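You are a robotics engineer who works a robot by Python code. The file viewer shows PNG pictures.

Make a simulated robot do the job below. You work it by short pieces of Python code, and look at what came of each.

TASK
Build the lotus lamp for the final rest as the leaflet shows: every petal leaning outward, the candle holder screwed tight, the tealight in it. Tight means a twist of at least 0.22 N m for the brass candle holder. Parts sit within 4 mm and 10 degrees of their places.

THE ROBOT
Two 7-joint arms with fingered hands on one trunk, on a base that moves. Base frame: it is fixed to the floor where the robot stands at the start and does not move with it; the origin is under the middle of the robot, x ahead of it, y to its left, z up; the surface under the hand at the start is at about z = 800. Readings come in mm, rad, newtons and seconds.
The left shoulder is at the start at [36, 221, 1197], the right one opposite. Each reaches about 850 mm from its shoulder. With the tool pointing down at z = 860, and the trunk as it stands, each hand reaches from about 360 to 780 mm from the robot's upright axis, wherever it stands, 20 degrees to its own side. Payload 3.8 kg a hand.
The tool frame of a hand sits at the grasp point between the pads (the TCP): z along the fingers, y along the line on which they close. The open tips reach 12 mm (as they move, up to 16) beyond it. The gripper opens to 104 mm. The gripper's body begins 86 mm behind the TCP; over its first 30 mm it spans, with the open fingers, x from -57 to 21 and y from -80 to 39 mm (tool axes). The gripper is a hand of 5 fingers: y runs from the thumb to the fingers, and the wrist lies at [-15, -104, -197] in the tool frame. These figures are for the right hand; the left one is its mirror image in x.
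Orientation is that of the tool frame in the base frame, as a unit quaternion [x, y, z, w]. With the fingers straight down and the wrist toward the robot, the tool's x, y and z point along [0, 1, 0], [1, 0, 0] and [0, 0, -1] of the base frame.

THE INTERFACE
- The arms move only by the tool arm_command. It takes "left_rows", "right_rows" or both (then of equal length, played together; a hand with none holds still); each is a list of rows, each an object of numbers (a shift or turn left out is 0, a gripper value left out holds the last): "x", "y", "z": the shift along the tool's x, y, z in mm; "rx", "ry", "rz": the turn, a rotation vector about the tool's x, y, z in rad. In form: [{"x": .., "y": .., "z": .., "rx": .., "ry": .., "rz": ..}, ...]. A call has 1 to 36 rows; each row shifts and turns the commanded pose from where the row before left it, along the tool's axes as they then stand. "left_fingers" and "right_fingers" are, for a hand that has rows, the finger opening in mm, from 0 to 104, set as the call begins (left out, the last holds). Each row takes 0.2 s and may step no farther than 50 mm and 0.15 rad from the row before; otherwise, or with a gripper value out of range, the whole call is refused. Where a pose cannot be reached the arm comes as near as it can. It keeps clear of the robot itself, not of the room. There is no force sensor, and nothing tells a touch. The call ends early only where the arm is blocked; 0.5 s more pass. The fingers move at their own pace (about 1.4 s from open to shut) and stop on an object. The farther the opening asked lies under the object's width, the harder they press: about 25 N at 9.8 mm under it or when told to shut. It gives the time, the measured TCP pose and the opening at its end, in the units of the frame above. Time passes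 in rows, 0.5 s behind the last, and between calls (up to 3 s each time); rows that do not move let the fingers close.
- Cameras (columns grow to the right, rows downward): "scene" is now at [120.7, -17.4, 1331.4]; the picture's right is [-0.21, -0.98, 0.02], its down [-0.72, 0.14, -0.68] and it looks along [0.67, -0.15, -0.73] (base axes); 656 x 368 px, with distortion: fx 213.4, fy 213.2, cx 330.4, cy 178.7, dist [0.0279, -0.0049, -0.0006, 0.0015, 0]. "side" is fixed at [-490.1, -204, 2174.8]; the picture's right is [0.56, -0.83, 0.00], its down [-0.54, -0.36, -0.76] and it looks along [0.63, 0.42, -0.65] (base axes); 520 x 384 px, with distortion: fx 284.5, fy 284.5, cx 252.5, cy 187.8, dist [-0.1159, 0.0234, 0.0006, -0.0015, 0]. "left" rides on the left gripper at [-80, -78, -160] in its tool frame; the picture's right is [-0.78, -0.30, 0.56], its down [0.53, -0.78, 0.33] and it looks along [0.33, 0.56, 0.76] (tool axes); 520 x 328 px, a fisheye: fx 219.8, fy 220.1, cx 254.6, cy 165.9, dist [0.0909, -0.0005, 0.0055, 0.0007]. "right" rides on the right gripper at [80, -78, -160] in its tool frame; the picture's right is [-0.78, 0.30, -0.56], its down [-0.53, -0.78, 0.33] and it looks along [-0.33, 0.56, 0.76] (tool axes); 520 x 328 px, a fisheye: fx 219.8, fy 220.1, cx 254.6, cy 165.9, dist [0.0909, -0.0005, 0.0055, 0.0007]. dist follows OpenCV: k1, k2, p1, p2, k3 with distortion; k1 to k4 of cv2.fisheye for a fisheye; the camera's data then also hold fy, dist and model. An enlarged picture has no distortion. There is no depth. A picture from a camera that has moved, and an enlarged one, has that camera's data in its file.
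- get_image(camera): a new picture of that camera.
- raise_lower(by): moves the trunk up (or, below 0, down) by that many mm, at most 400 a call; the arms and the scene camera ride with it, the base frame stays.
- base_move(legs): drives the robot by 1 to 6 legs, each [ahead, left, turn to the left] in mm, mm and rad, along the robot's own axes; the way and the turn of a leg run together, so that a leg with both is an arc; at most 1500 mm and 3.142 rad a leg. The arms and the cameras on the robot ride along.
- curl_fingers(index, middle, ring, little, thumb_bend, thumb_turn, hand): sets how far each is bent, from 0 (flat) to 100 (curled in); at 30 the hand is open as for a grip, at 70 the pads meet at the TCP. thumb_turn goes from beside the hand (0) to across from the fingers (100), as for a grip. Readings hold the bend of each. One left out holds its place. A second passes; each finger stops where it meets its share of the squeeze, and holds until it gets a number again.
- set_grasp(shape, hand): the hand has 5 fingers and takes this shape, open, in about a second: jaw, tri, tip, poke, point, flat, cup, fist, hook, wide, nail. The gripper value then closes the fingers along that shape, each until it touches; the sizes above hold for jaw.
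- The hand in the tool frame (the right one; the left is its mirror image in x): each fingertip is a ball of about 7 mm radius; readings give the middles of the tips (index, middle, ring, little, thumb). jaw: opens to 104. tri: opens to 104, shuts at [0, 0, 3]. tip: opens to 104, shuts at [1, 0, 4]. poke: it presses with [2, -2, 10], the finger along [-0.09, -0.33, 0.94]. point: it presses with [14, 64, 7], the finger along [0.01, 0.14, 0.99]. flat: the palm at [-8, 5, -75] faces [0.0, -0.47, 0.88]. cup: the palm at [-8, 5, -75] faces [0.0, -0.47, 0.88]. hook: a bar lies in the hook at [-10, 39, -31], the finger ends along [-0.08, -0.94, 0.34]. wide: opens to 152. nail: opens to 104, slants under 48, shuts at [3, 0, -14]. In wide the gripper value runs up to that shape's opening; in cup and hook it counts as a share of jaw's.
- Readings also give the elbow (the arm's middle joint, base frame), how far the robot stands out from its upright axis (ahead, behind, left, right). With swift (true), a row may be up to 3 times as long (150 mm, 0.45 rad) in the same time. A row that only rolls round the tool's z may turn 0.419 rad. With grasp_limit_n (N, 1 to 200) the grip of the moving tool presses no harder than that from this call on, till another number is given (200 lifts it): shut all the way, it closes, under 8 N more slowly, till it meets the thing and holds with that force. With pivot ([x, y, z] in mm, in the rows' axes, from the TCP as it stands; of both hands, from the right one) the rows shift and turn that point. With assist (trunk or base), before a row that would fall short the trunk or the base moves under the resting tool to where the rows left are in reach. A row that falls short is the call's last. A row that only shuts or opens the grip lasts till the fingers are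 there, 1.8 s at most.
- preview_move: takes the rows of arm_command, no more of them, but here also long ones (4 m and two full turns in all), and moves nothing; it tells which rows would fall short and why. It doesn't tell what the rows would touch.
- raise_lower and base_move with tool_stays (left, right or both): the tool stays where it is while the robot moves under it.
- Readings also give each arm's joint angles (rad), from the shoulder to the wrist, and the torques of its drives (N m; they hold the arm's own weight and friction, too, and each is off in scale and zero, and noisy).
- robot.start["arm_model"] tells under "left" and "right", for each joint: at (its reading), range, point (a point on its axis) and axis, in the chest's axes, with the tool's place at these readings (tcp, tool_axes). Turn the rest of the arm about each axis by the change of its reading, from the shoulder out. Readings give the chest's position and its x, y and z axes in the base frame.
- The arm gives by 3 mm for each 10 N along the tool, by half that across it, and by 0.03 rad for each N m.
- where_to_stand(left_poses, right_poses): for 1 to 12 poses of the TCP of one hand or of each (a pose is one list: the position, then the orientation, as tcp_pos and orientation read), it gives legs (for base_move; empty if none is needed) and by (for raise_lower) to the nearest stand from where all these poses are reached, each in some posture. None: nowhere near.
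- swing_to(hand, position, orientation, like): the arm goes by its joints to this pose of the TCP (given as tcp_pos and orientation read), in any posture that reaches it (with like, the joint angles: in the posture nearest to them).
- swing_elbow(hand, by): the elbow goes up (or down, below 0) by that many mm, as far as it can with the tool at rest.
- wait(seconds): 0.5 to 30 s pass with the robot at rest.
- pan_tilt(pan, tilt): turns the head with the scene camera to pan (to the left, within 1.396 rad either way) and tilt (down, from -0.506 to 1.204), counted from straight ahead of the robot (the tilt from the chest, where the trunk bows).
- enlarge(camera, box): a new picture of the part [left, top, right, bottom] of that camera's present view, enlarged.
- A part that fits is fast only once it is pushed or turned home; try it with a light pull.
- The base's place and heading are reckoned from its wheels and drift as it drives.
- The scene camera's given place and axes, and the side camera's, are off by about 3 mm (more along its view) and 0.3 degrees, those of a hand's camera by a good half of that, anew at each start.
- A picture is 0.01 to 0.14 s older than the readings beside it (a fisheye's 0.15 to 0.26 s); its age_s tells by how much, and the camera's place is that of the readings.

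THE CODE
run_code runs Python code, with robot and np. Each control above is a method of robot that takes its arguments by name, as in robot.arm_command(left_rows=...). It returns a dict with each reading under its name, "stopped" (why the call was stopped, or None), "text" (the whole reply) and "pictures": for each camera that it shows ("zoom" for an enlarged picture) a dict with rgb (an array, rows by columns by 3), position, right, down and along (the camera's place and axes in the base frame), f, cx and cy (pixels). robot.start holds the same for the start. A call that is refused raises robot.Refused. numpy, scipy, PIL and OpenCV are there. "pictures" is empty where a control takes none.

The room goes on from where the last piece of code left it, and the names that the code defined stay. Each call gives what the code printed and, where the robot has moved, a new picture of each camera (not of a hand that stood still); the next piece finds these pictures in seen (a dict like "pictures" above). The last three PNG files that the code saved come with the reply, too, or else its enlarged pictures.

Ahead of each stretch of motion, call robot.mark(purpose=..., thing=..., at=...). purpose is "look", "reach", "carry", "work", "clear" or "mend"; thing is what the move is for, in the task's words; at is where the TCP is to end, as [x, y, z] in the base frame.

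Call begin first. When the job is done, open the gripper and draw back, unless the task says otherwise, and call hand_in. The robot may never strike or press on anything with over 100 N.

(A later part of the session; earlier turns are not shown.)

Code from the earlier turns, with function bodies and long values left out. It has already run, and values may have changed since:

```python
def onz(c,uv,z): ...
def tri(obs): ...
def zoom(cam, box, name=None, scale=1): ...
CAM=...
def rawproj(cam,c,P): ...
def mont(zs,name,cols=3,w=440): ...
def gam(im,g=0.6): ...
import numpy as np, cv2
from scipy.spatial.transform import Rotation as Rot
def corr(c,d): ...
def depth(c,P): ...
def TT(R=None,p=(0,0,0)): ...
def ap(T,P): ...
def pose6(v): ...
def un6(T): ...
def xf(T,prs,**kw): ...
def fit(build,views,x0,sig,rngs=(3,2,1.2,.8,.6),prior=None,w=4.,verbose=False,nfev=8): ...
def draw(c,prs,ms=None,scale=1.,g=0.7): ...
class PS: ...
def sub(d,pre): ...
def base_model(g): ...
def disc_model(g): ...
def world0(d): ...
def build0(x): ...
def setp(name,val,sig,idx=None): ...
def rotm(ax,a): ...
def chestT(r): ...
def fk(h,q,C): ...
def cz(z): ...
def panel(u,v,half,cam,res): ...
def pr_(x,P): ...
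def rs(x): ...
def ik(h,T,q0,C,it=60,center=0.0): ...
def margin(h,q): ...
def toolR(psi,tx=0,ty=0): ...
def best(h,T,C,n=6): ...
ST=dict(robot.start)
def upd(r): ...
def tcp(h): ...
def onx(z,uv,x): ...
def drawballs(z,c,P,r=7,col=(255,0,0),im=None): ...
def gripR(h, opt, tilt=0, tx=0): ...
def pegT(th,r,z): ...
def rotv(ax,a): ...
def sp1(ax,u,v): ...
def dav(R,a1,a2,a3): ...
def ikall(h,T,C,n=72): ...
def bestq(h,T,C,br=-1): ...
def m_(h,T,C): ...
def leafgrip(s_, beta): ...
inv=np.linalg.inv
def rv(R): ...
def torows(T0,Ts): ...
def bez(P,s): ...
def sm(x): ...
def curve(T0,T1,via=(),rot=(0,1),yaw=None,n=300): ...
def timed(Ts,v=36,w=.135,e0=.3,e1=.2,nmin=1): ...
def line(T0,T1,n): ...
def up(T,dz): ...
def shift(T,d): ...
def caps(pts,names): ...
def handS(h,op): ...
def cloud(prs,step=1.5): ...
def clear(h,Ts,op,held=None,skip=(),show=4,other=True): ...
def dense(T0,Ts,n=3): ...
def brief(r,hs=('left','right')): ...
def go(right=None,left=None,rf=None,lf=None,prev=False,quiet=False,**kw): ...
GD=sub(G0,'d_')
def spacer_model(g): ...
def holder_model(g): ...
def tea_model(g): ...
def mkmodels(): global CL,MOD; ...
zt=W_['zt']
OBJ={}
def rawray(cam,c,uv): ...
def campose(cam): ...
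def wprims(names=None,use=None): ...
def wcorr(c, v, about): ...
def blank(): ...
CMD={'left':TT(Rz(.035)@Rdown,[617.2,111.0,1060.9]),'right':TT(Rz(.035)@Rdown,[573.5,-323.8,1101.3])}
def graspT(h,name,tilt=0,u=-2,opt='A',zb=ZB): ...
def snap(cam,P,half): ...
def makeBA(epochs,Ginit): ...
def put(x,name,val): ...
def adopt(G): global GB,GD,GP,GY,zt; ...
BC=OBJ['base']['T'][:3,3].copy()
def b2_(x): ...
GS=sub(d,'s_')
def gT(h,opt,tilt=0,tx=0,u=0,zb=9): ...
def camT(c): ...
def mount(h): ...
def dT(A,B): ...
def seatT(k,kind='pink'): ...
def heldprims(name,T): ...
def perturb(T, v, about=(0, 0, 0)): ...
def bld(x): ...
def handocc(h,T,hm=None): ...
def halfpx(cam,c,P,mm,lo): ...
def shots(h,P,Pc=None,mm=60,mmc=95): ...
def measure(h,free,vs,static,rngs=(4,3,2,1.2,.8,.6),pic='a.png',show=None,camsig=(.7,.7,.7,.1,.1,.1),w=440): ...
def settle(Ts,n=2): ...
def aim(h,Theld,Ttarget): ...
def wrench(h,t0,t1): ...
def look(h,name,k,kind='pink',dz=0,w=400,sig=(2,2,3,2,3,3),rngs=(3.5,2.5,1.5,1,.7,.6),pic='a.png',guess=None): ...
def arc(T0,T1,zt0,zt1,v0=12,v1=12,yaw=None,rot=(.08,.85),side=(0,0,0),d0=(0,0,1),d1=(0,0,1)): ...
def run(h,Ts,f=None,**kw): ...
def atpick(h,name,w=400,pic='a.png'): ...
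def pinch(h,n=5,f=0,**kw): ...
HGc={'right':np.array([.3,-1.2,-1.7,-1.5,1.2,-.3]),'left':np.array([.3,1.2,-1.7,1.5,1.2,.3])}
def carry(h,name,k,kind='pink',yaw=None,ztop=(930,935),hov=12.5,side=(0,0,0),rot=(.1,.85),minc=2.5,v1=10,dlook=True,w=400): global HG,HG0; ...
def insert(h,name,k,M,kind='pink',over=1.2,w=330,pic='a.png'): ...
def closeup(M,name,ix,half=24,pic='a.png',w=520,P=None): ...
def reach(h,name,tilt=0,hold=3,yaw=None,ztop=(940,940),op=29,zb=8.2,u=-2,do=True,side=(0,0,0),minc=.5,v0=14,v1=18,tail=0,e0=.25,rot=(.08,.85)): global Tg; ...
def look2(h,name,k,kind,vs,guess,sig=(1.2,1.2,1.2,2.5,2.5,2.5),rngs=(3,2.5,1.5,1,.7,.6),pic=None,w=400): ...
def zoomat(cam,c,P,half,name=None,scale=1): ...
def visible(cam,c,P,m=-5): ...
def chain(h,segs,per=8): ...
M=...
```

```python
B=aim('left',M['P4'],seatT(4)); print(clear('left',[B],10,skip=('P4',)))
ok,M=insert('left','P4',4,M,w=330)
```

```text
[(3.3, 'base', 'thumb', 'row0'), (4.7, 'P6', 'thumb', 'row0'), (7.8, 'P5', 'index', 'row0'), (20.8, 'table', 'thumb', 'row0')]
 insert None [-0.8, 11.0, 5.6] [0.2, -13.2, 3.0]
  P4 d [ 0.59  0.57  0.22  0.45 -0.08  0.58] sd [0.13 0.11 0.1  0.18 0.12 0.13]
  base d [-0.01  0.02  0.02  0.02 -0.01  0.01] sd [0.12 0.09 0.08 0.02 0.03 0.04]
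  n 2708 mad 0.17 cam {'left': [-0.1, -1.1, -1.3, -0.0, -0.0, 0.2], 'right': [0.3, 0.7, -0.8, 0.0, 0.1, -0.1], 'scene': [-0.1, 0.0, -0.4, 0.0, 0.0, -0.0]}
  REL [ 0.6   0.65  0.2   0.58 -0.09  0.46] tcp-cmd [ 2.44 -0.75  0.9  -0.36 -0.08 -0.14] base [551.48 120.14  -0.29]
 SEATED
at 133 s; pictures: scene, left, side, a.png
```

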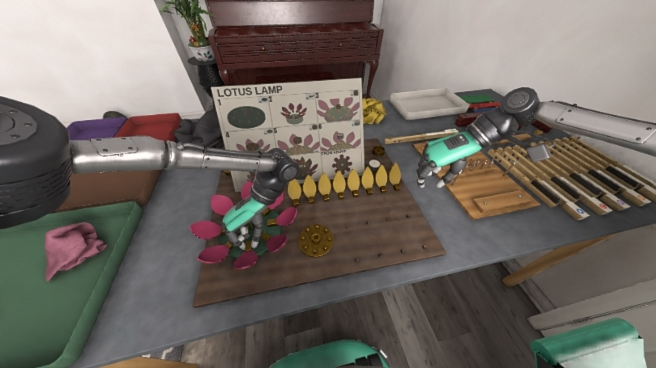

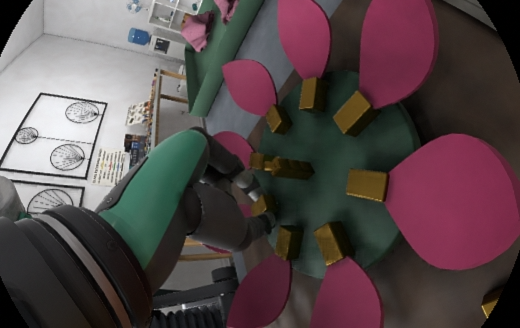

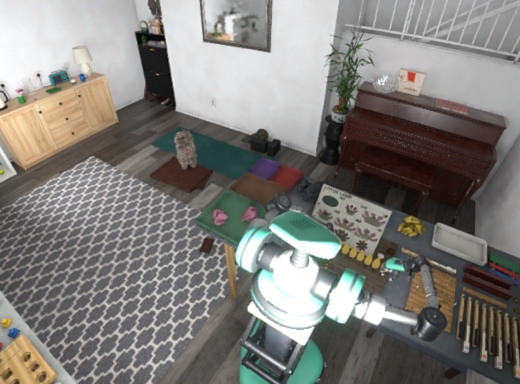

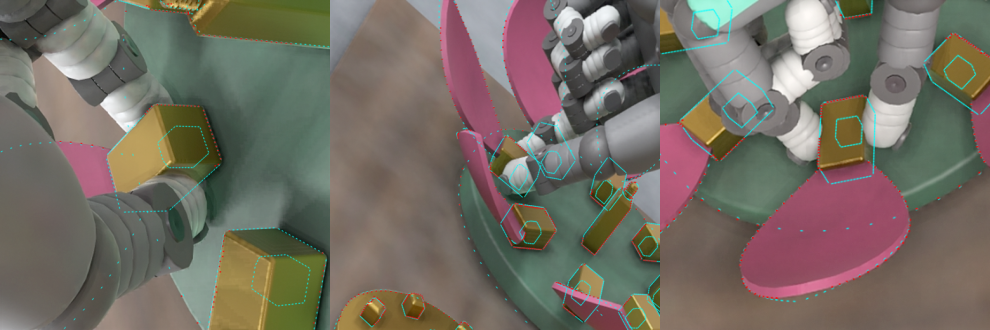

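```python
print([ (op,clear('left',[CMD['left']],op,skip=('P4',),show=2)) for op in (20,23)])
def cylT(P,psi,ty=0,tx=0,zb=10.5):
    R=toolR(psi,tx,ty); return TT(R,np.array([P[0],P[1],P[2]+zb])-R[:,2]*3.2)
Sp=OBJ['spacer']['T'][:3,3]; C=chestT(ST)
for psi in (10,-5,-20,-35,-50):
    for ty in (-12,-6,0,8):
        T=cylT(Sp,psi,ty); cl=clear('left',[T,up(T,12)],40,skip=('table','spacer'),show=1)
        print(psi,ty,m_('left',T,C),cl[0][:3],end=' | ')
    print()
c=campose('left'); print(rawproj('left',c,Sp)); a=zoom('scene',[170,110,260,190]); b=zoom('side',[295,170,345,235]); mont([gam(a['rgb']),gam(b['rgb'])],'a.png',2,600)
```

```text
[(20, [(2.6, 'P6', 'thumb', 'row0'), (3.4, 'base', 'thumb', 'row0')]), (23, [(2.1, 'P6', 'thumb', 'row0'), (3.4, 'base', 'thumb', 'row0')])]
10 -12 0.54 (16.4, 'leaflet', 'thumb') | 10 -6 0.53 (8.8, 'leaflet', 'thumb') | 10 0 0.5 (-0.9, 'leaflet', 'thumb') | 10 8 0.45 (-17.1, 'leaflet', 'palm') | 
-5 -12 0.42 (24.6, 'leaflet', 'thumb') | -5 -6 0.46 (15.8, 'leaflet', 'thumb') | -5 0 0.49 (5.1, 'leaflet', 'palm') | -5 8 0.5 (-9.7, 'leaflet', 'palm') | 
-20 -12 0.16 (30.8, 'leaflet', 'palm') | -20 -6 0.29 (20.1, 'leaflet', 'palm') | -20 0 0.39 (9.0, 'leaflet', 'palm') | -20 8 0.48 (-5.5, 'leaflet', 'palm') | 
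-35 -12 -1 (32.0, 'leaflet', 'palm') | -35 -6 -0.12 (21.3, 'leaflet', 'palm') | -35 0 0.19 (10.8, 'leaflet', 'palm') | -35 8 0.39 (-2.6, 'leaflet', 'palm') | 
-50 -12 -1 (31.2, 'leaflet', 'palm') | -50 -6 -1 (21.2, 'leaflet', 'palm') | -50 0 -1 (11.7, 'leaflet', 'palm') | -50 8 0.19 (-0.3, 'leaflet', 'palm') | 
[[ 456.182 -112.383]]
at 133 s; pictures: a.png
```

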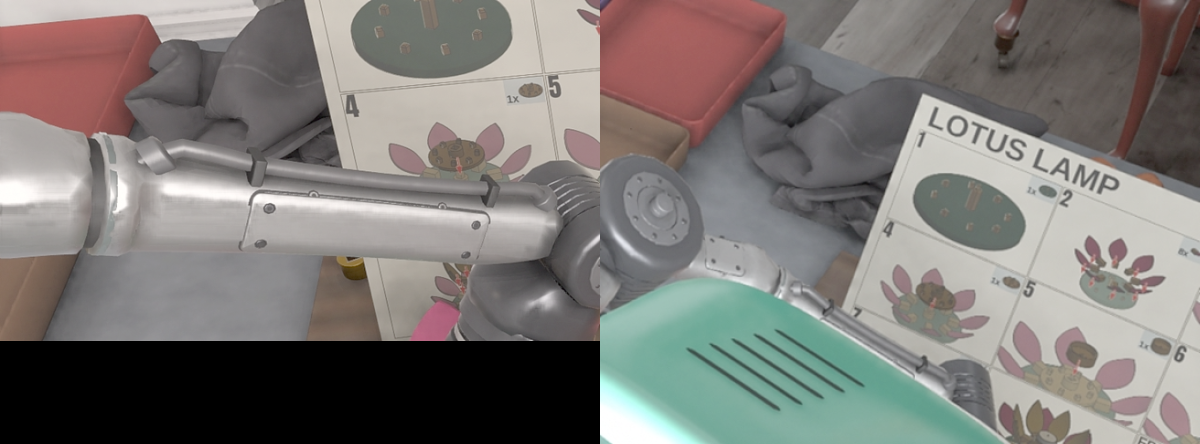

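```python
c0=CMD['left']; Tg=cylT(Sp,-3,-12,zb=11); c1=up(c0,22)
pr=timed(arc(c1,Tg,960,950,4,25,yaw=-93,rot=(.05,.75),side=(0,25,0),d1=(-.1,.3,1)),e0=.3,e1=.15)
cl=clear('left',dense(c1,pr),42,show=6); print(len(pr),cl)
p0=[c0]*3+[up(c0,4),up(c0,12),c1]
if run('left',p0+pr,prev=True) and cl[0][0]>2:
    robot.mark(purpose='clear',thing='pink petal',at=c1[:3,3].round().tolist()); run('left',p0,20,quiet=True)
    robot.mark(purpose='reach',thing='spacer',at=Tg[:3,3].round().tolist()); r=run('left',settle(pr,2),42); print(r['left_fingertips'])
    vs=shots('left',Sp+[0,0,10],mm=30); c=campose('left'); vs.append(zoomat('left',c,ap(OBJ['P3']['T'],[30,0,20]),50)); print([(v['cam'],v['f']) for v in vs])
    M=measure('left',{'spacer':(OBJ['spacer']['T'],[2,2,.3,.1,.1,3],(0,0,0),[])},vs,['leaflet'],camsig=(.5,.5,.5,.07,.07,.07),w=480); print(un6(M['spacer']),dT(M['tcp'],CMD['left']),'in tool',ap(inv(M['tcp']),ap(M['spacer'],[0,0,11])))
```

```text
21 [(3.9, 'table', 'index', 'row62'), (9.2, 'spacer', 'index', 'row59'), (17.6, 'P6', 'thumb', 'row0'), (20.3, 'P5', 'index', 'row0'), (23.1, 'P4', 'thumb', 'row0'), (24.7, 'base', 'thumb', 'row0')]
preview 27 rows: every row is in reach
t 140.6 stopped None
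 left [792.1, 203.7, 824.7] op 43.2 q [ 1.53  0.51 -1.99  0.88  1.76 -0.45  0.4 ] elbow [ 397.  337. 1151.] ["left joints allow a turn about the tool's z of: [0.0, 0.0]"]
  left off by [0.92 0.98 0.3 ] [-0.1   0.1   0.06]
[[0.0, 28.3, 4.5], [7.6, -4.0, -47.7], [25.2, -7.4, -54.1], [36.1, -7.6, -62.2], [0.0, -29.9, 2.9]]
[('left', 1362.5), ('left', 1080.1), ('right', 1509.4), ('scene', 1810.8), ('left', 287.0)]
  spacer d [-0.15  3.25 -0.02 -0.    0.    2.85] sd [0.58 0.5  0.29 0.1  0.1  1.42]
  n 64 mad 0.09 cam {'left': [0.4, -0.2, 0.0, 0.0, 0.0, -0.0], 'right': [0.0, 0.0, 0.0, 0.0, 0.0, 0.0], 'scene': [-0.3, -0.1, -0.1, 0.0, -0.1, 0.0]}
[789.961 205.095 810.248  21.386   0.001  -0.001] [-0.25 -1.33 -0.97 -0.12  0.14  0.04] in tool [ 4.019 -1.148  1.366]
at 141 s; pictures: scene, left, side, a.png
```

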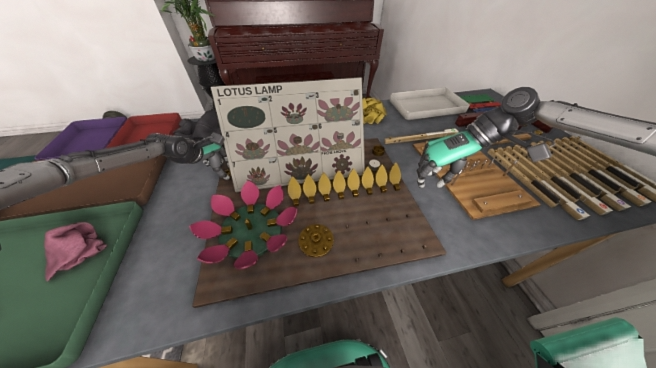

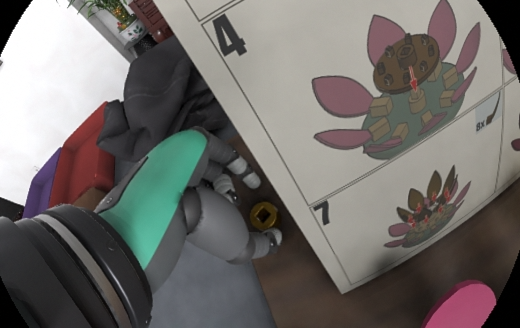

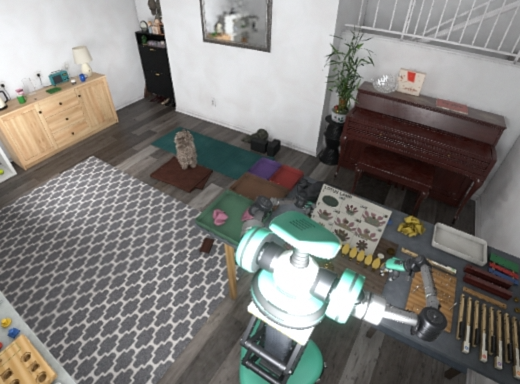

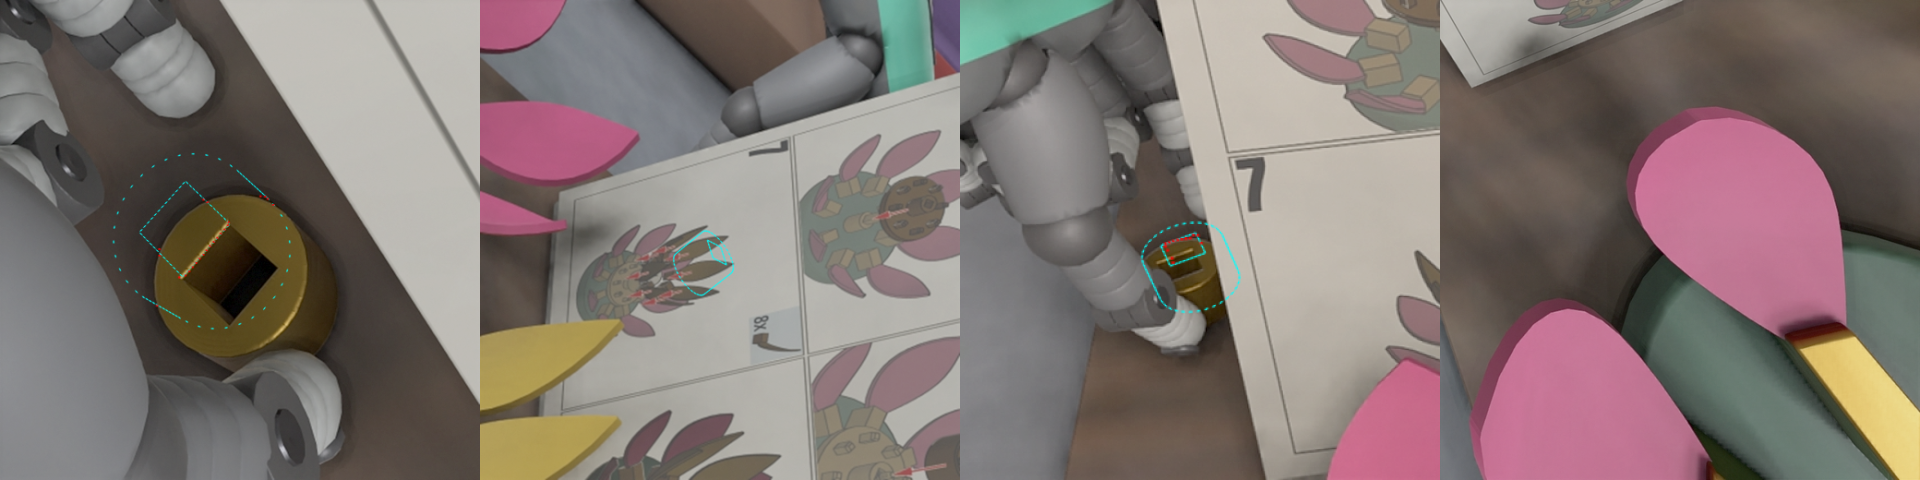

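```python
va=vs[0]; vb=zoomat('scene',campose('scene'),Sp+[-6,0,8],8)
print(tri([(cz(va),np.array([229,273])*520/480),(cz(vs[3]),np.array([(1183-960)*373/480+141.5,265*373/480]))]))
old=zoomat('scene',campose('scene'),Sp,12)
P=onz(cz(va),np.array([229,273])*520/480,zt+16); print(P)
p2=PS(); p2.add('S',[P[0],P[1],20],[3,3,5]); p2.add('z',0.,.3); p2.add('cl',np.zeros(6),[.5,.5,.5,.07,.07,.07]); p2.add('cs',np.zeros(6),[.5,.5,.5,.07,.07,.07])
for a_,b_ in GS.items(): p2.add('s_'+a_,float(b_),1.5)
occ=handocc('left',camT(cz(va))@inv(mount('left')))
def b2_(x):
    d=p2.get(x); prs=xf(pose6([*d['S'][:2],zt+d['z'],d['S'][2]]),spacer_model(sub(d,'s_')))+occ
    return [prs]*2,[corr(cz(va),d['cl']),corr(cz(vb),d['cs'])]
F2=fit(b2_,[va,vb],p2.x,p2.s,rngs=(2.5,2,1.5,1,.6)); d=p2.get(F2['x']); print({k:np.round(v,2) for k,v in d.items()},F2['mad'],F2['n']); prs,cs=b2_(F2['x'])
mont([draw(cs[i],prs[i][:2],F2['M'][i]) for i in (0,1)],'a.png',2,600)
```

```text
(array([779.337, 201.405, 827.701]), [0.008437887021102895, 0.008437887021076656])
[779.914 201.751 826.266]
{'S': array([780.15, 202.16,  22.53]), 'z': np.float64(0.03), 'cl': array([-0.15,  0.07,  0.03, -0.  , -0.01,  0.  ]), 'cs': array([ 0.18,  0.04,  0.08, -0.01,  0.05, -0.  ]), 's_R': np.float64(12.0), 's_H': np.float64(15.37), 's_hw': np.float64(10.64)} 0.06138277791154066 128
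at 141 s; pictures: a.png
```

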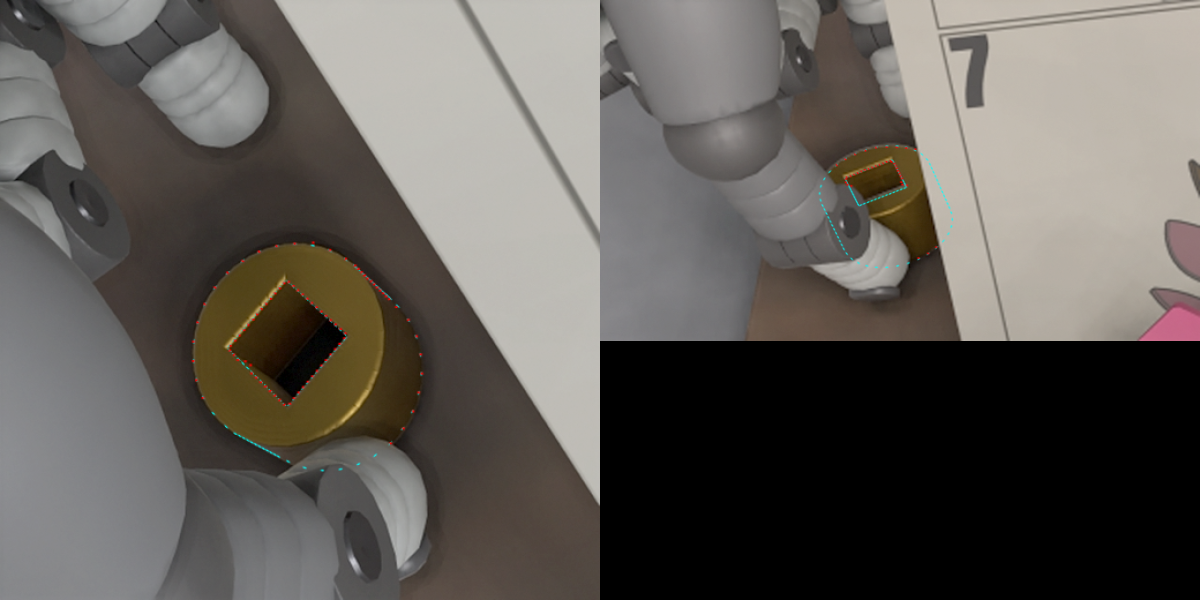

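```python
GS.update(R=12.0,H=15.6,hw=10.64); mkmodels(); OBJ['spacer']['T']=pose6([*d['S'][:2],zt,d['S'][2]]); Sp=OBJ['spacer']['T'][:3,3].copy()
Tt=camT(cs[0])@inv(mount('left')); print(dT(Tt,CMD['left']))
Tg=cylT(Sp,-3,-12,zb=11); Tc=shift(Tg,CMD['left'][:3,3]-Tt[:3,3]+[0.3,.6,0]); print(clear('left',dense(CMD['left'],[Tc]),42,skip=('spacer',)))
robot.mark(purpose='reach',thing='spacer',at=Tg[:3,3].round().tolist())
run('left',timed(line(CMD['left'],Tc,20),v=5,e0=.6,e1=.5),quiet=True)
pinch('left',7,grasp_limit_n=12)
def one(h,name,guess,sig,pivot,P,static,mm=30,extra=(),w=420,pic='a.png',cams=None,rngs=(3,2,1.5,1,.6),camsig=(.5,.5,.5,.07,.07,.07)):
    vs=[v for v in shots(h,P,mm=mm) if cams is None or v['cam'] in cams]+list(extra)
    return measure(h,{name:(guess,sig,pivot,[])},vs,static,camsig=camsig,w=w,pic=pic,rngs=rngs)
M=one('left','spacer',OBJ['spacer']['T'],[2,2,.5,1,1,3],(0,0,8),Sp+[0,0,10],[],cams=('left','scene')); print(un6(M['spacer']),dT(M['tcp'],CMD['left']),'in tool',ap(inv(M['tcp']),ap(M['spacer'],[0,0,11])))
```

```text
[-0.29 -0.54 -0.84 -0.08  0.14  0.06]
[(4.2, 'table', 'index', 'row0'), (24.1, 'leaflet', 'thumb', 'row2'), (88.6, 'P0', 'thumb', 'row2'), (95.8, 'P3', 'thumb', 'row2')]
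 pinch None 18.0 [0.4, 14.9, 4.0] [0.3, -17.9, 2.8]
  spacer d [-1.6   1.4   0.03 -0.35  0.01  3.64] sd [0.58 0.48 0.43 0.54 0.6  0.86]
  n 203 mad 0.08 cam {'left': [-0.1, -0.3, 0.0, 0.0, -0.0, 0.0], 'scene': [0.0, 0.2, 0.0, -0.1, 0.0, -0.0]}
[778.16  202.789 810.3    26.174   0.023  -0.347] [-1.55 -0.62 -0.84 -0.18  0.17  0.1 ] in tool [ 0.123 -1.059  3.14 ]
at 144 s; pictures: scene, left, side, a.png
```

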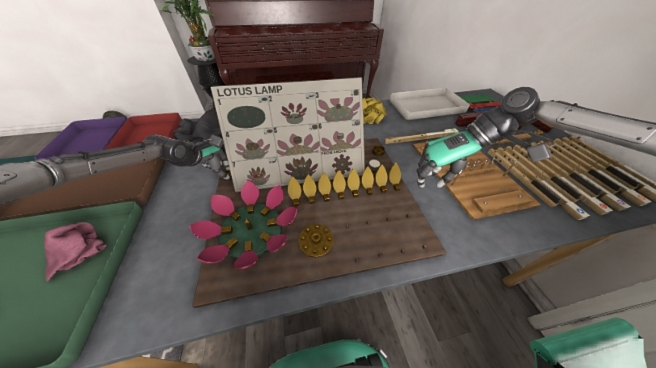

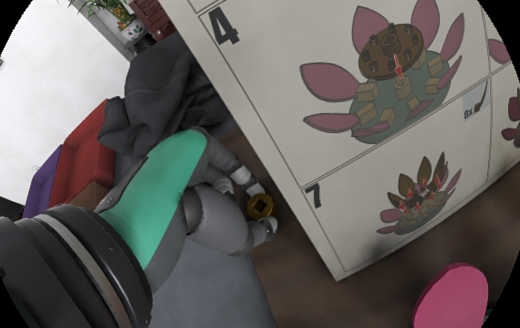

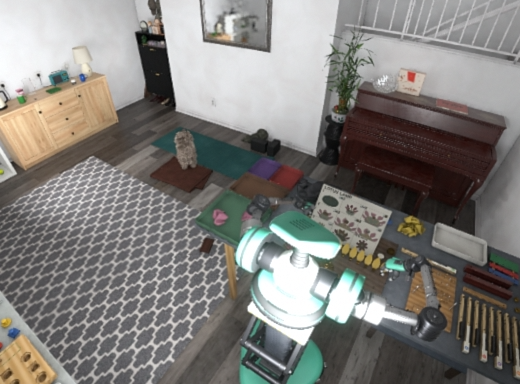

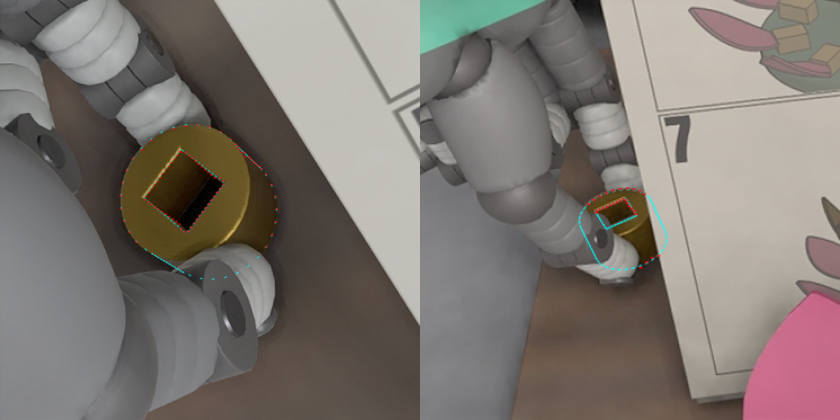

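```python
def timed(Ts,v=34,w=.135,e0=.25,e1=.1,nmin=1,a0=.3,a1=.16):
    P=np.array([T[:3,3] for T in Ts]); dl=np.linalg.norm(np.diff(P,axis=0),axis=1); da=np.array([np.linalg.norm(rv(a[:3,:3].T@b[:3,:3])) for a,b in zip(Ts,Ts[1:])])
    c=np.r_[0,np.cumsum(np.maximum(dl/v,da/w)+1e-9)]; tot=c[-1]; n=max(nmin,1)
    while True:
        k=np.arange(n); j=n-1-k; sp=np.minimum(1,np.minimum(e0+a0*k,e1+a1*j*(.6+.2*j)))
        if sp.sum()>=tot: break
        n+=1
    out=[]
    for x in np.cumsum(sp)/sp.sum()*tot:
        i=min(np.searchsorted(c,x),len(c)-1); i=max(i,1); a=(x-c[i-1])/(c[i]-c[i-1]); A,B=Ts[i-1],Ts[i]
        out.append(TT(A[:3,:3]@Rot.from_rotvec(a*rv(A[:3,:3].T@B[:3,:3])).as_matrix(),A[:3,3]*(1-a)+B[:3,3]*a))
    return out
HG=inv(M['tcp'])@M['spacer']; c0=CMD['left']; Bt=OBJ['base']['T']; Th=up(Bt,45.5)@inv(HG)
pr=timed(arc(c0,Th,925,950,14,14,yaw=-26.5,rot=(.3,.9),side=(-20,25,0),d0=(-.1,.2,1)),e0=.15)
cl=clear('left',dense(c0,pr),22,held=('spacer',HG),skip=('table',),show=5); print(len(pr),cl, clear('left',[Bt@inv(HG)],32,skip=('spacer',)))
if run('left',settle(pr),prev=True) and cl[0][0]>3:
    robot.mark(purpose='carry',thing='spacer',at=(Bt@inv(HG))[:3,3].round().tolist()); r=run('left',settle(pr)); print(r['left_fingertips'])
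def lookc(h,name,seat,guess,sig=(2,2,2,3,3,4),pivot=(0,0,8),mm=35,w=420,pic='a.png',rngs=(3,2.5,1.5,1,.7,.6),show=None):
    P=ap(guess,pivot); vs=shots(h,P,BC,mm=mm)
    on=[n for n in OBJ if OBJ[n].get('on')and n!=name]; st=[n for n in OBJ if n not in on and n!=name and n!='leaflet' and np.linalg.norm(OBJ[n]['T'][:2,3]-BC[:2])<260]
    rel0=inv(OBJ['base']['T'])@seat
    M=measure(h,{name:(guess,sig,pivot,[]),'base':(OBJ['base']['T'],[.5,.5,.1,.03,.03,.4],(0,0,0),on)},vs,st,rngs=rngs,w=w,pic=pic,show=show)
    for n in on+['base']: OBJ[n]['T']=M[n]
    M['rel']=un6(inv(M['base']@rel0)@M[name]); M['vs']=vs; print('  REL',M['rel'].round(2),'tcp-cmd',dT(M['tcp'],CMD[h]),'base',un6(M['base'])[[0,1,3]].round(2)); return M
M=lookc('left','spacer',Bt,CMD['left']@HG)
```

```text
15 [(3.8, 'base', 'held', 'row44'), (14.9, 'base', 'thumb', 'row44'), (24.2, 'leaflet', 'thumb', 'row0'), (25.5, 'leaflet', 'held', 'row13'), (35.5, 'P0', 'held', 'row21')] [(3.7, 'base', 'index', 'row0'), (9.2, 'P2', 'index', 'row0'), (9.6, 'P5', 'thumb', 'row0'), (12.2, 'P3', 'index', 'row0')]
preview 17 rows: every row is in reach
t 147.5 stopped None
 left [553.0, 120.9, 884.9] op 18.0 q [ 1.83  1.02 -2.13  2.04  1.16 -0.52  0.78] elbow [ 309.  460. 1210.] ["left joints allow a turn about the tool's z of: [0.0, -2.618]"]
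  left off by [ 0.32  0.83 -0.87] [ 0.06  0.03 -0.17]
[[0.4, 14.9, 4.0], [8.4, -2.5, -59.9], [25.5, -3.9, -66.2], [36.5, -6.0, -70.1], [0.3, -17.9, 2.8]]
  spacer d [ 1.01  0.01 -0.14  1.62  0.08  1.15] sd [0.13 0.1  0.11 0.44 0.48 0.64]
  base d [ 0.22  0.09 -0.03  0.01  0.01 -0.09] sd [0.11 0.08 0.08 0.02 0.03 0.04]
  n 3690 mad 0.16 cam {'left': [0.1, 0.5, -0.1, 0.1, 0.1, -0.1], 'right': [0.3, 0.6, -1.1, -0.0, 0.1, -0.0], 'scene': [0.9, -0.4, -1.0, -0.0, -0.0, 0.1]}
  REL [ 0.73  0.14 45.39  1.24  0.05  1.62] tcp-cmd [ 0.88 -0.13  0.09 -0.05  0.   -0.13] base [551.7  120.23  -0.38]
at 148 s; pictures: scene, left, side, a.png
```

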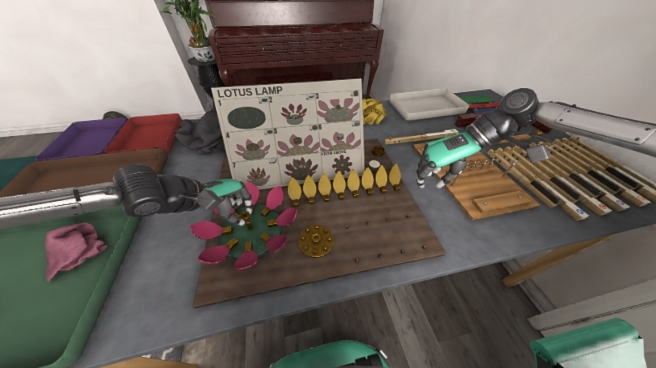

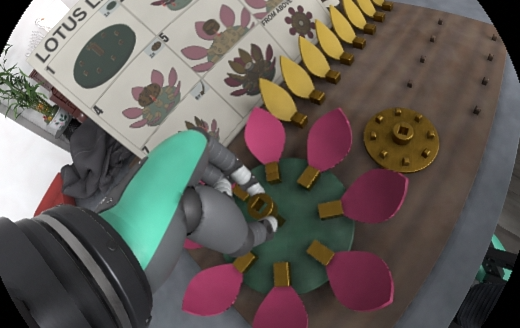

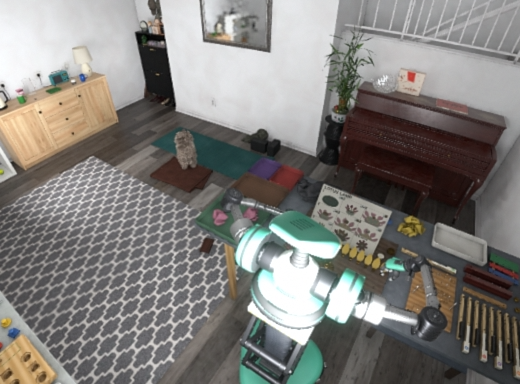

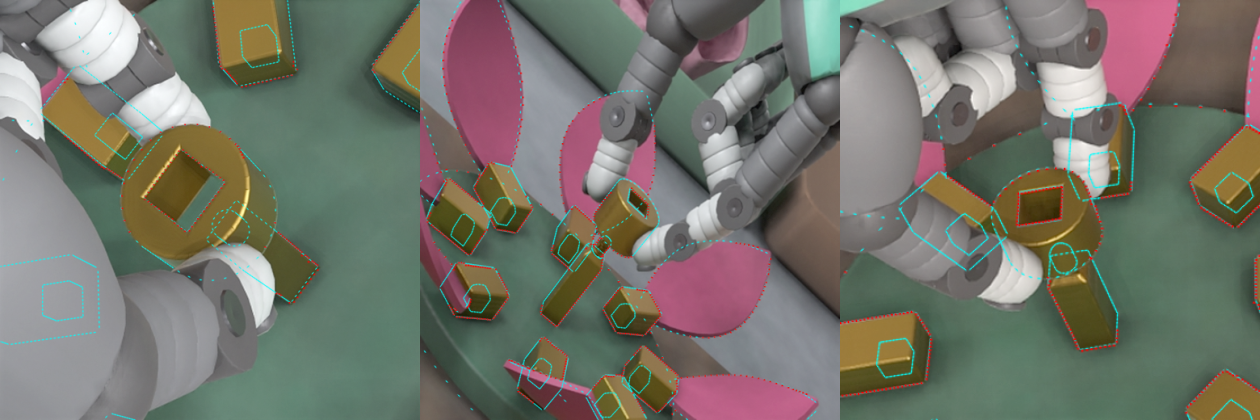

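```python
Bt=OBJ['base']['T']; A=aim('left',M['spacer'],up(Bt,38))
r=run('left',settle(line(CMD['left'],A,2)+[up(A,-d) for d in (2.5,5,7.5,10)],2),quiet=True); print(r['stopped'],r['left_fingertips'])
M=lookc('left','spacer',Bt,up(Bt,28),w=330)
```

```text
None [[0.4, 14.9, 4.0], [8.4, -2.5, -59.9], [25.5, -3.9, -66.2], [36.5, -6.0, -70.1], [-1.5, -17.9, 2.8]]
  spacer d [-0.02  0.28  0.54 -0.61  1.36  0.13] sd [0.13 0.1  0.11 0.48 0.53 0.71]
  base d [ 0.01 -0.01 -0.09  0.01  0.    0.03] sd [0.11 0.08 0.08 0.02 0.03 0.04]
  n 3402 mad 0.17 cam {'left': [-0.0, 0.1, -0.1, 0.0, -0.1, 0.1], 'right': [0.7, 0.7, -1.0, -0.0, 0.0, -0.0], 'scene': [0.6, -0.4, -1.1, -0.0, -0.0, 0.1]}
  REL [-0.25  0.2  28.63  0.09  1.36 -0.62] tcp-cmd [ 0.93  0.21  0.75 -0.03 -0.15  0.07] base [551.71 120.22  -0.34]
at 149 s; pictures: scene, left, side, a.png
```

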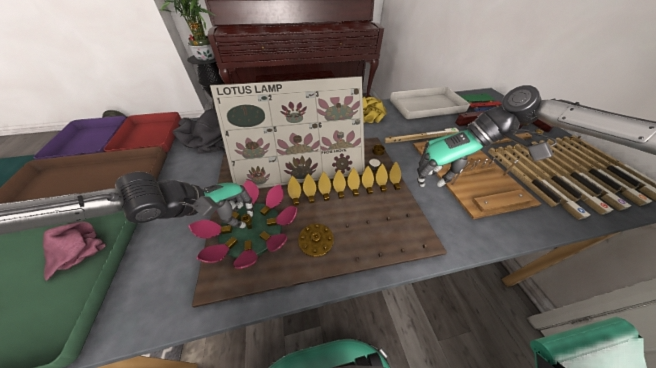

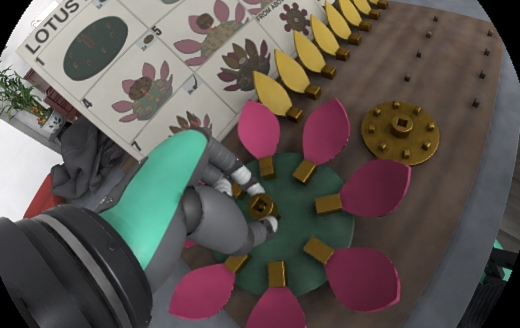

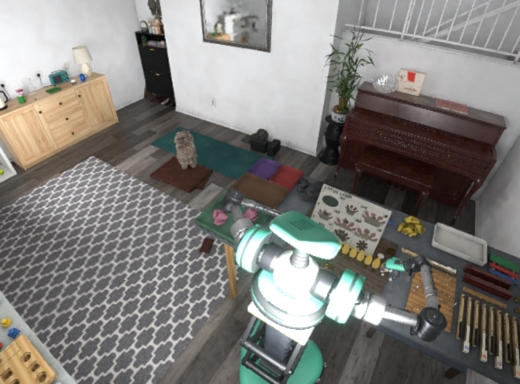

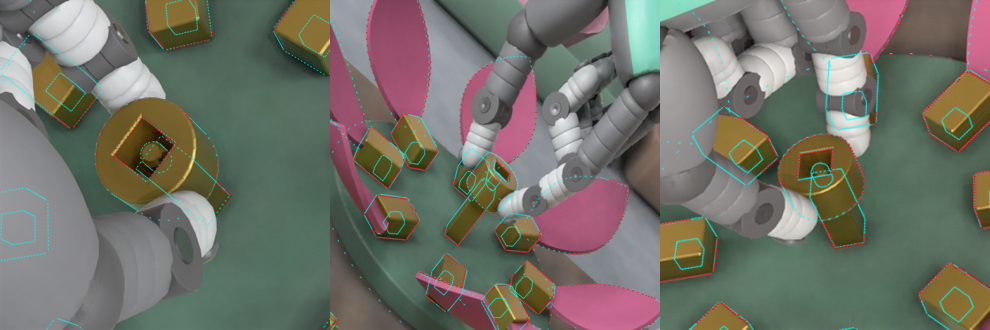

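```python
Bt=OBJ['base']['T']; B=shift(CMD['left'],[.15,-.15,-28.9]); print(clear('left',[B],22,skip=('spacer',),show=7))
r=run('left',settle(timed(line(CMD['left'],B,30),v=6,e0=.5,e1=.4),1),quiet=True); print(r['stopped'],r['left_fingertips'])
M=lookc('left','spacer',Bt,up(Bt,.3),w=330)
```

```text
[(3.3, 'base', 'index', 'row0'), (9.5, 'P5', 'thumb', 'row0'), (12.2, 'P2', 'index', 'row0'), (13.6, 'P3', 'ring', 'row0'), (13.9, 'P0', 'ring', 'row0'), (16.3, 'P4', 'thumb', 'row0'), (19.0, 'table', 'index', 'row0')]
None [[0.4, 14.9, 4.0], [8.4, -2.5, -59.9], [25.5, -3.9, -66.2], [36.5, -6.0, -70.1], [-1.5, -17.9, 2.8]]
  spacer d [-0.25 -0.    0.38 -1.26 -1.04 -1.51] sd [0.13 0.1  0.14 0.6  0.53 1.04]
  base d [-0.15 -0.06 -0.    0.01  0.    0.02] sd [0.1  0.07 0.07 0.02 0.03 0.04]
  n 3158 mad 0.18 cam {'left': [-0.9, 0.1, 0.4, -0.0, -0.1, -0.0], 'right': [0.6, 0.1, -0.3, -0.0, -0.0, -0.0], 'scene': [0.1, -0.1, -0.8, 0.0, 0.0, 0.0]}
  REL [ 0.04 -0.12  0.68 -1.52 -1.06 -1.26] tcp-cmd [ 0.32  0.41  1.81  0.   -0.13  0.07] base [551.57 120.16  -0.33]
at 151 s; pictures: scene, left, side, a.png
```

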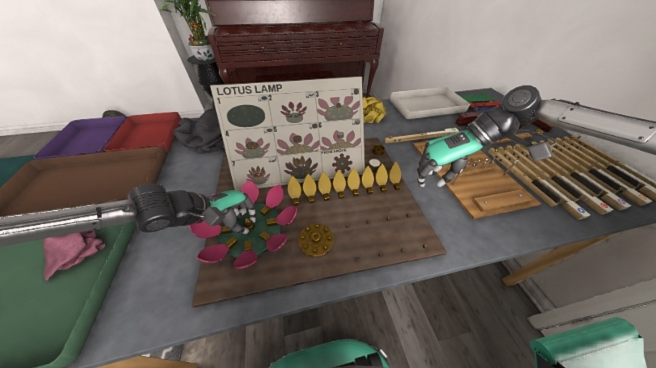

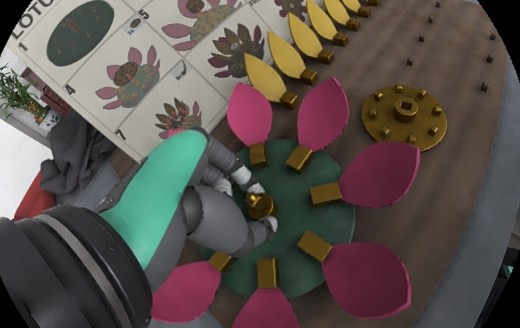

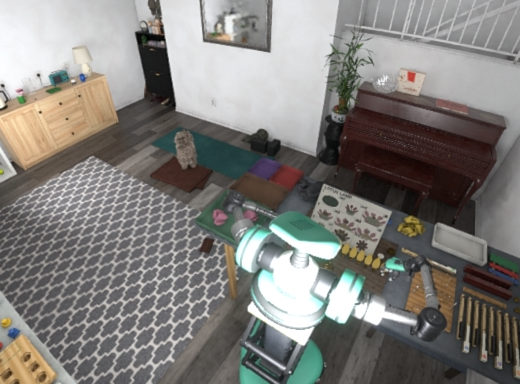

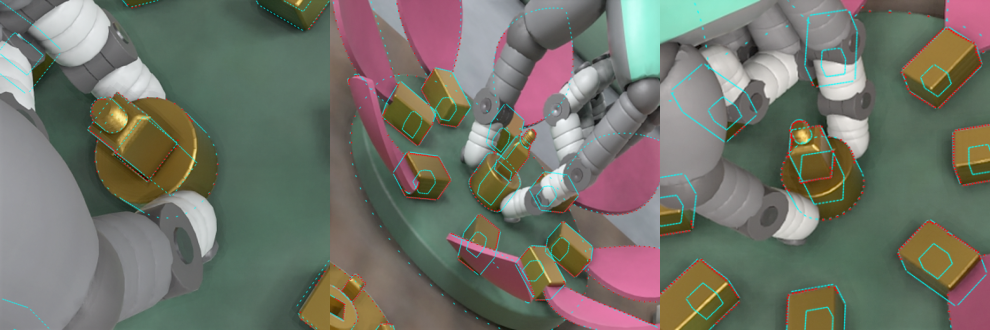

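```python
OBJ['spacer']['T']=OBJ['base']['T'].copy(); OBJ['spacer']['on']=True
Dp=OBJ['disc']['T'][:3,3].copy(); dy=un6(OBJ['disc']['T'])[3]; seatD=lambda:up(OBJ['base']['T'],GS['H'])
for psi in (0,45,90):
    T=cylT(Dp+[0,0,GD['H']],dy+psi,zb=11); HG_=inv(T)@OBJ['disc']['T']; Te_=seatD()@inv(HG_)
    print(psi,m_('right',T,C),m_('right',Te_,C),clear('right',[T,up(T,15),up(T,30)],34,show=4,other=False),clear('right',[Te_],34,skip=('disc',),show=3,other=False))
vs=[zoomat('left',campose('left'),Dp,44),zoomat('scene',campose('scene'),Dp,20),zoomat('right',campose('right'),Dp,30),zoomat('left',campose('left'),BC,80),zoomat('scene',campose('scene'),[640,-100,830],30),zoomat('right',campose('right'),[640,-150,830],45)]
M2=measure('left',{'disc':(OBJ['disc']['T'],[1,1,.1,.05,.05,1],(0,0,0),[])},vs,[n for n in OBJ if n!='leaflet'],show=[0,1,2],w=330); print(un6(M2['disc']))
```

```text
0 0.32 0.5 [(3.9, 'disc', 'index', 'row0'), (8.4, 'table', 'index', 'row0'), (26.2, 'P7', 'index', 'row0'), (61.6, 'P6', 'thumb', 'row0')] [(11.5, 'base', 'middle', 'row0'), (12.8, 'spacer', 'index', 'row0'), (19.8, 'P4', 'thumb', 'row0')]
45 0.4 0.7 [(3.9, 'disc', 'index', 'row0'), (8.4, 'table', 'index', 'row0'), (18.9, 'P7', 'index', 'row0'), (35.4, 'P6', 'index', 'row0')] [(10.8, 'base', 'index', 'row0'), (12.8, 'spacer', 'index', 'row0'), (19.8, 'P6', 'thumb', 'row0')]
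90 0.69 0.67 [(3.9, 'disc', 'index', 'row0'), (8.4, 'table', 'index', 'row0'), (9.1, 'P7', 'little', 'row0'), (24.1, 'P6', 'index', 'row0')] [(11.5, 'base', 'middle', 'row0'), (12.8, 'spacer', 'index', 'row0'), (19.8, 'P7', 'thumb', 'row0')]
  disc d [ 0.02  0.07  0.07  0.01 -0.02 -0.03] sd [0.06 0.06 0.07 0.04 0.04 0.05]
  n 2953 mad 0.13 cam {'left': [-0.8, 0.1, 0.6, -0.0, -0.2, -0.0], 'right': [0.1, -0.2, 0.3, -0.0, 0.1, -0.1], 'scene': [0.3, -0.4, 0.2, -0.0, -0.0, 0.0]}
[489.733 -44.928 810.338   8.532  -0.022   0.009]
at 151 s; pictures: a.png
```

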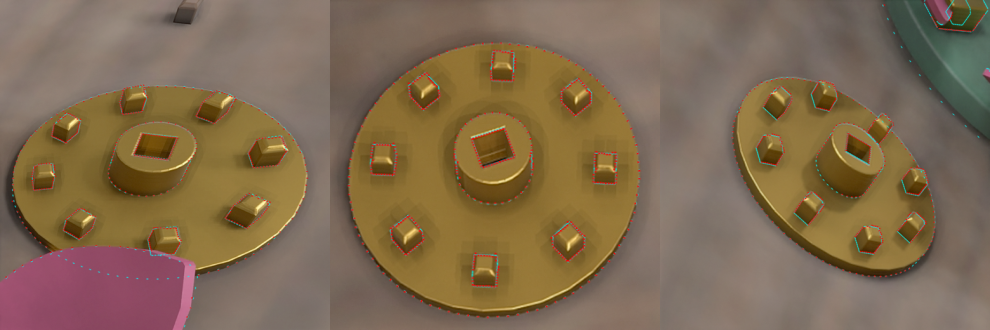

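```python
CMD['left']=shift(CMD['left'],[.4,0,.3]); CMD['right']=shift(CMD['right'],[.2,-.2,.3])
cl0=CMD['left']; TLp=TT(toolR(-90),[590,335,915]); pl=timed(arc(cl0,TLp,960,950,34,0,yaw=-60,rot=(.2,.9)),e0=.15,e1=.25,a0=.2)
print(len(pl),clear('left',dense(cl0,pl),32,show=4)); pl=[cl0]*3+pl
Tg=cylT(Dp+[0,0,GD['H']],dy+45,zb=11); c0=CMD['right']; pr=timed(arc(c0,Tg,950,930,1,22,yaw=-26),e0=.25)
cl=clear('right',dense(c0,pr),35,show=5); print(len(pr),cl); pr=[c0]*3+pr; n=max(len(pr),len(pl))+1; pr=settle(pr,n-len(pr)); pl=settle(pl,n-len(pl))
if go(right=pr,left=pl,prev=True) and cl[0][0]>2:
    robot.mark(purpose='reach',thing='brass disc',at=Tg[:3,3].round().tolist()); r=go(right=pr,left=pl,rf=35,lf=32)
    M=one('right','disc',OBJ['disc']['T'],[1,1,.2,.1,.1,1],(0,0,0),Dp+[0,0,10],[n for n in OBJ if n!='leaflet'],mm=55,w=330); print(un6(M['disc']),dT(M['tcp'],CMD['right']),'in tool',ap(inv(M['tcp']),ap(M['disc'],[0,0,GD['H']])))
```

```text
16 [(4.0, 'spacer', 'thumb', 'row2'), (5.2, 'base', 'middle', 'row0'), (9.5, 'P5', 'thumb', 'row0'), (10.2, 'P2', 'index', 'row0')]
15 [(3.8, 'disc', 'thumb', 'row44'), (8.4, 'table', 'index', 'row44'), (18.8, 'P7', 'index', 'row43'), (35.3, 'P6', 'index', 'row44'), (58.4, 'base', 'index', 'row44')]
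preview 20 rows: every row is in reach
t 156.1 stopped None
 left [590.2, 336.3, 915.3] op 31.2 q [ 1.69  1.12 -1.86  1.33  2.32 -1.25 -1.58] elbow [ 286.  473. 1193.]
 right [489.7, -45.1, 828.6] op 34.5 q [ 1.4   0.88 -1.84  2.11  0.82 -0.68  0.59] elbow [ 334. -428. 1138.] ["left joints allow a turn about the tool's z of: [1.745, -4.014]", "right joints allow a turn about the tool's z of: [2.443, -3.316]"]
  right off by [-0.03 -0.1  -0.43] [ 0.04  0.11 -0.03]
  left off by [0.2 1.3 0.3] [-0.   -0.11  0.11]
  disc d [-0.24  0.32  0.17  0.05  0.01 -0.12] sd [0.1  0.12 0.11 0.08 0.08 0.07]
  n 1308 mad 0.14 cam {'left': [0.5, -0.3, -0.1, 0.0, 0.1, -0.0], 'right': [-0.6, 0.1, 0.5, 0.0, -0.0, 0.0], 'scene': [-0.0, 0.0, 0.0, 0.0, -0.0, -0.0]}
[489.442 -44.728 810.436   8.439   0.011   0.054] [-0.23  0.03  0.    0.09  0.04 -0.12] in tool [ 0.168  0.153 14.035]
at 156 s; pictures: scene, right, left, side, a.png
```

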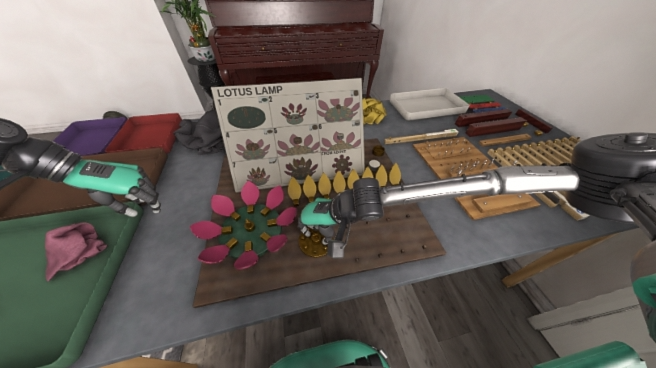

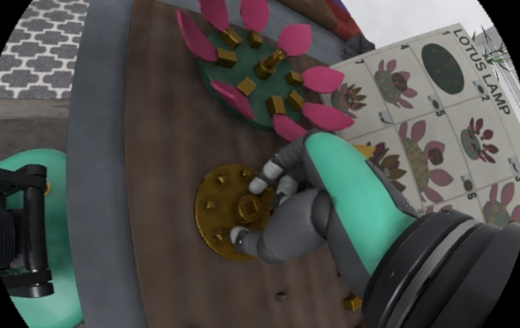

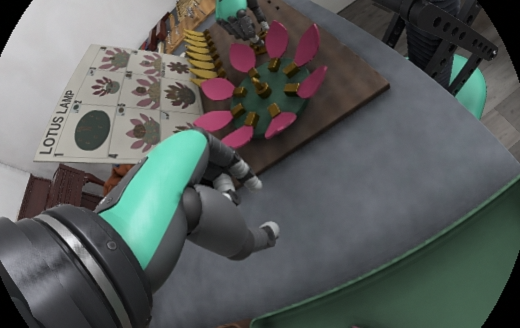

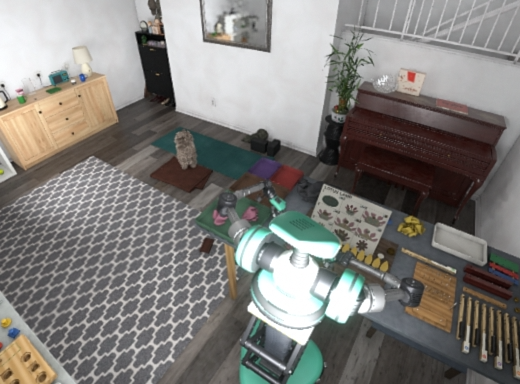

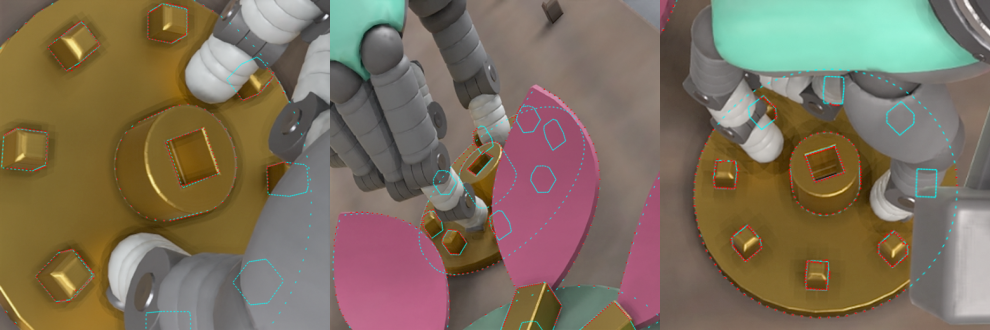

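```python
OBJ['disc']['T']=M['disc']; HG=inv(M['tcp'])@M['disc']; tq0=ST['right_joint torques']
pinch('right',7,grasp_limit_n=16)
robot.mark(purpose='carry',thing='brass disc',at=(seatD()@inv(HG))[:3,3].round().tolist())
c0=CMD['right']; r=run('right',settle([up(c0,d) for d in (2,6,12,18,22)],2),quiet=True); print(r['right_fingertips'],wrench('right',tq0,ST['right_joint torques']))
M=one('right','disc',CMD['right']@HG,[2,2,3,3,3,3],(0,0,15),Dp+[0,0,30],[n for n in OBJ if n!='leaflet'],mm=55,w=330); print(un6(M['disc']),dT(M['tcp'],CMD['right']),'in tool',ap(inv(M['tcp']),ap(M['disc'],[0,0,GD['H']])))
```

```text
pinch None 20.5 [-0.5, 16.8, 3.1] [0.2, -17.5, 2.5]
[[-0.5, 16.8, 3.1], [-8.6, -2.3, -59.3], [-25.2, -5.4, -65.6], [-37.0, -5.6, -70.2], [0.6, -16.0, 2.8]] [-1.52 -1.05  4.32  0.23 -0.35 -0.27]
  disc d [ 1.03  0.9  -0.01 -0.6   0.01 -0.27] sd [0.1  0.12 0.12 0.11 0.11 0.07]
  n 1249 mad 0.13 cam {'left': [0.3, -0.0, -0.2, 0.0, 0.0, -0.0], 'right': [-0.3, 0.4, 0.4, -0.0, -0.0, 0.0], 'scene': [-0.1, -0.1, 0.1, 0.0, -0.0, -0.0]}
[490.59  -43.896 832.426   8.287  -0.016  -0.633] [ 0.76 -0.17  0.12  0.13 -0.01 -0.05] in tool [ 0.694  1.095 14.16 ]
at 160 s; pictures: scene, right, side, a.png
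```

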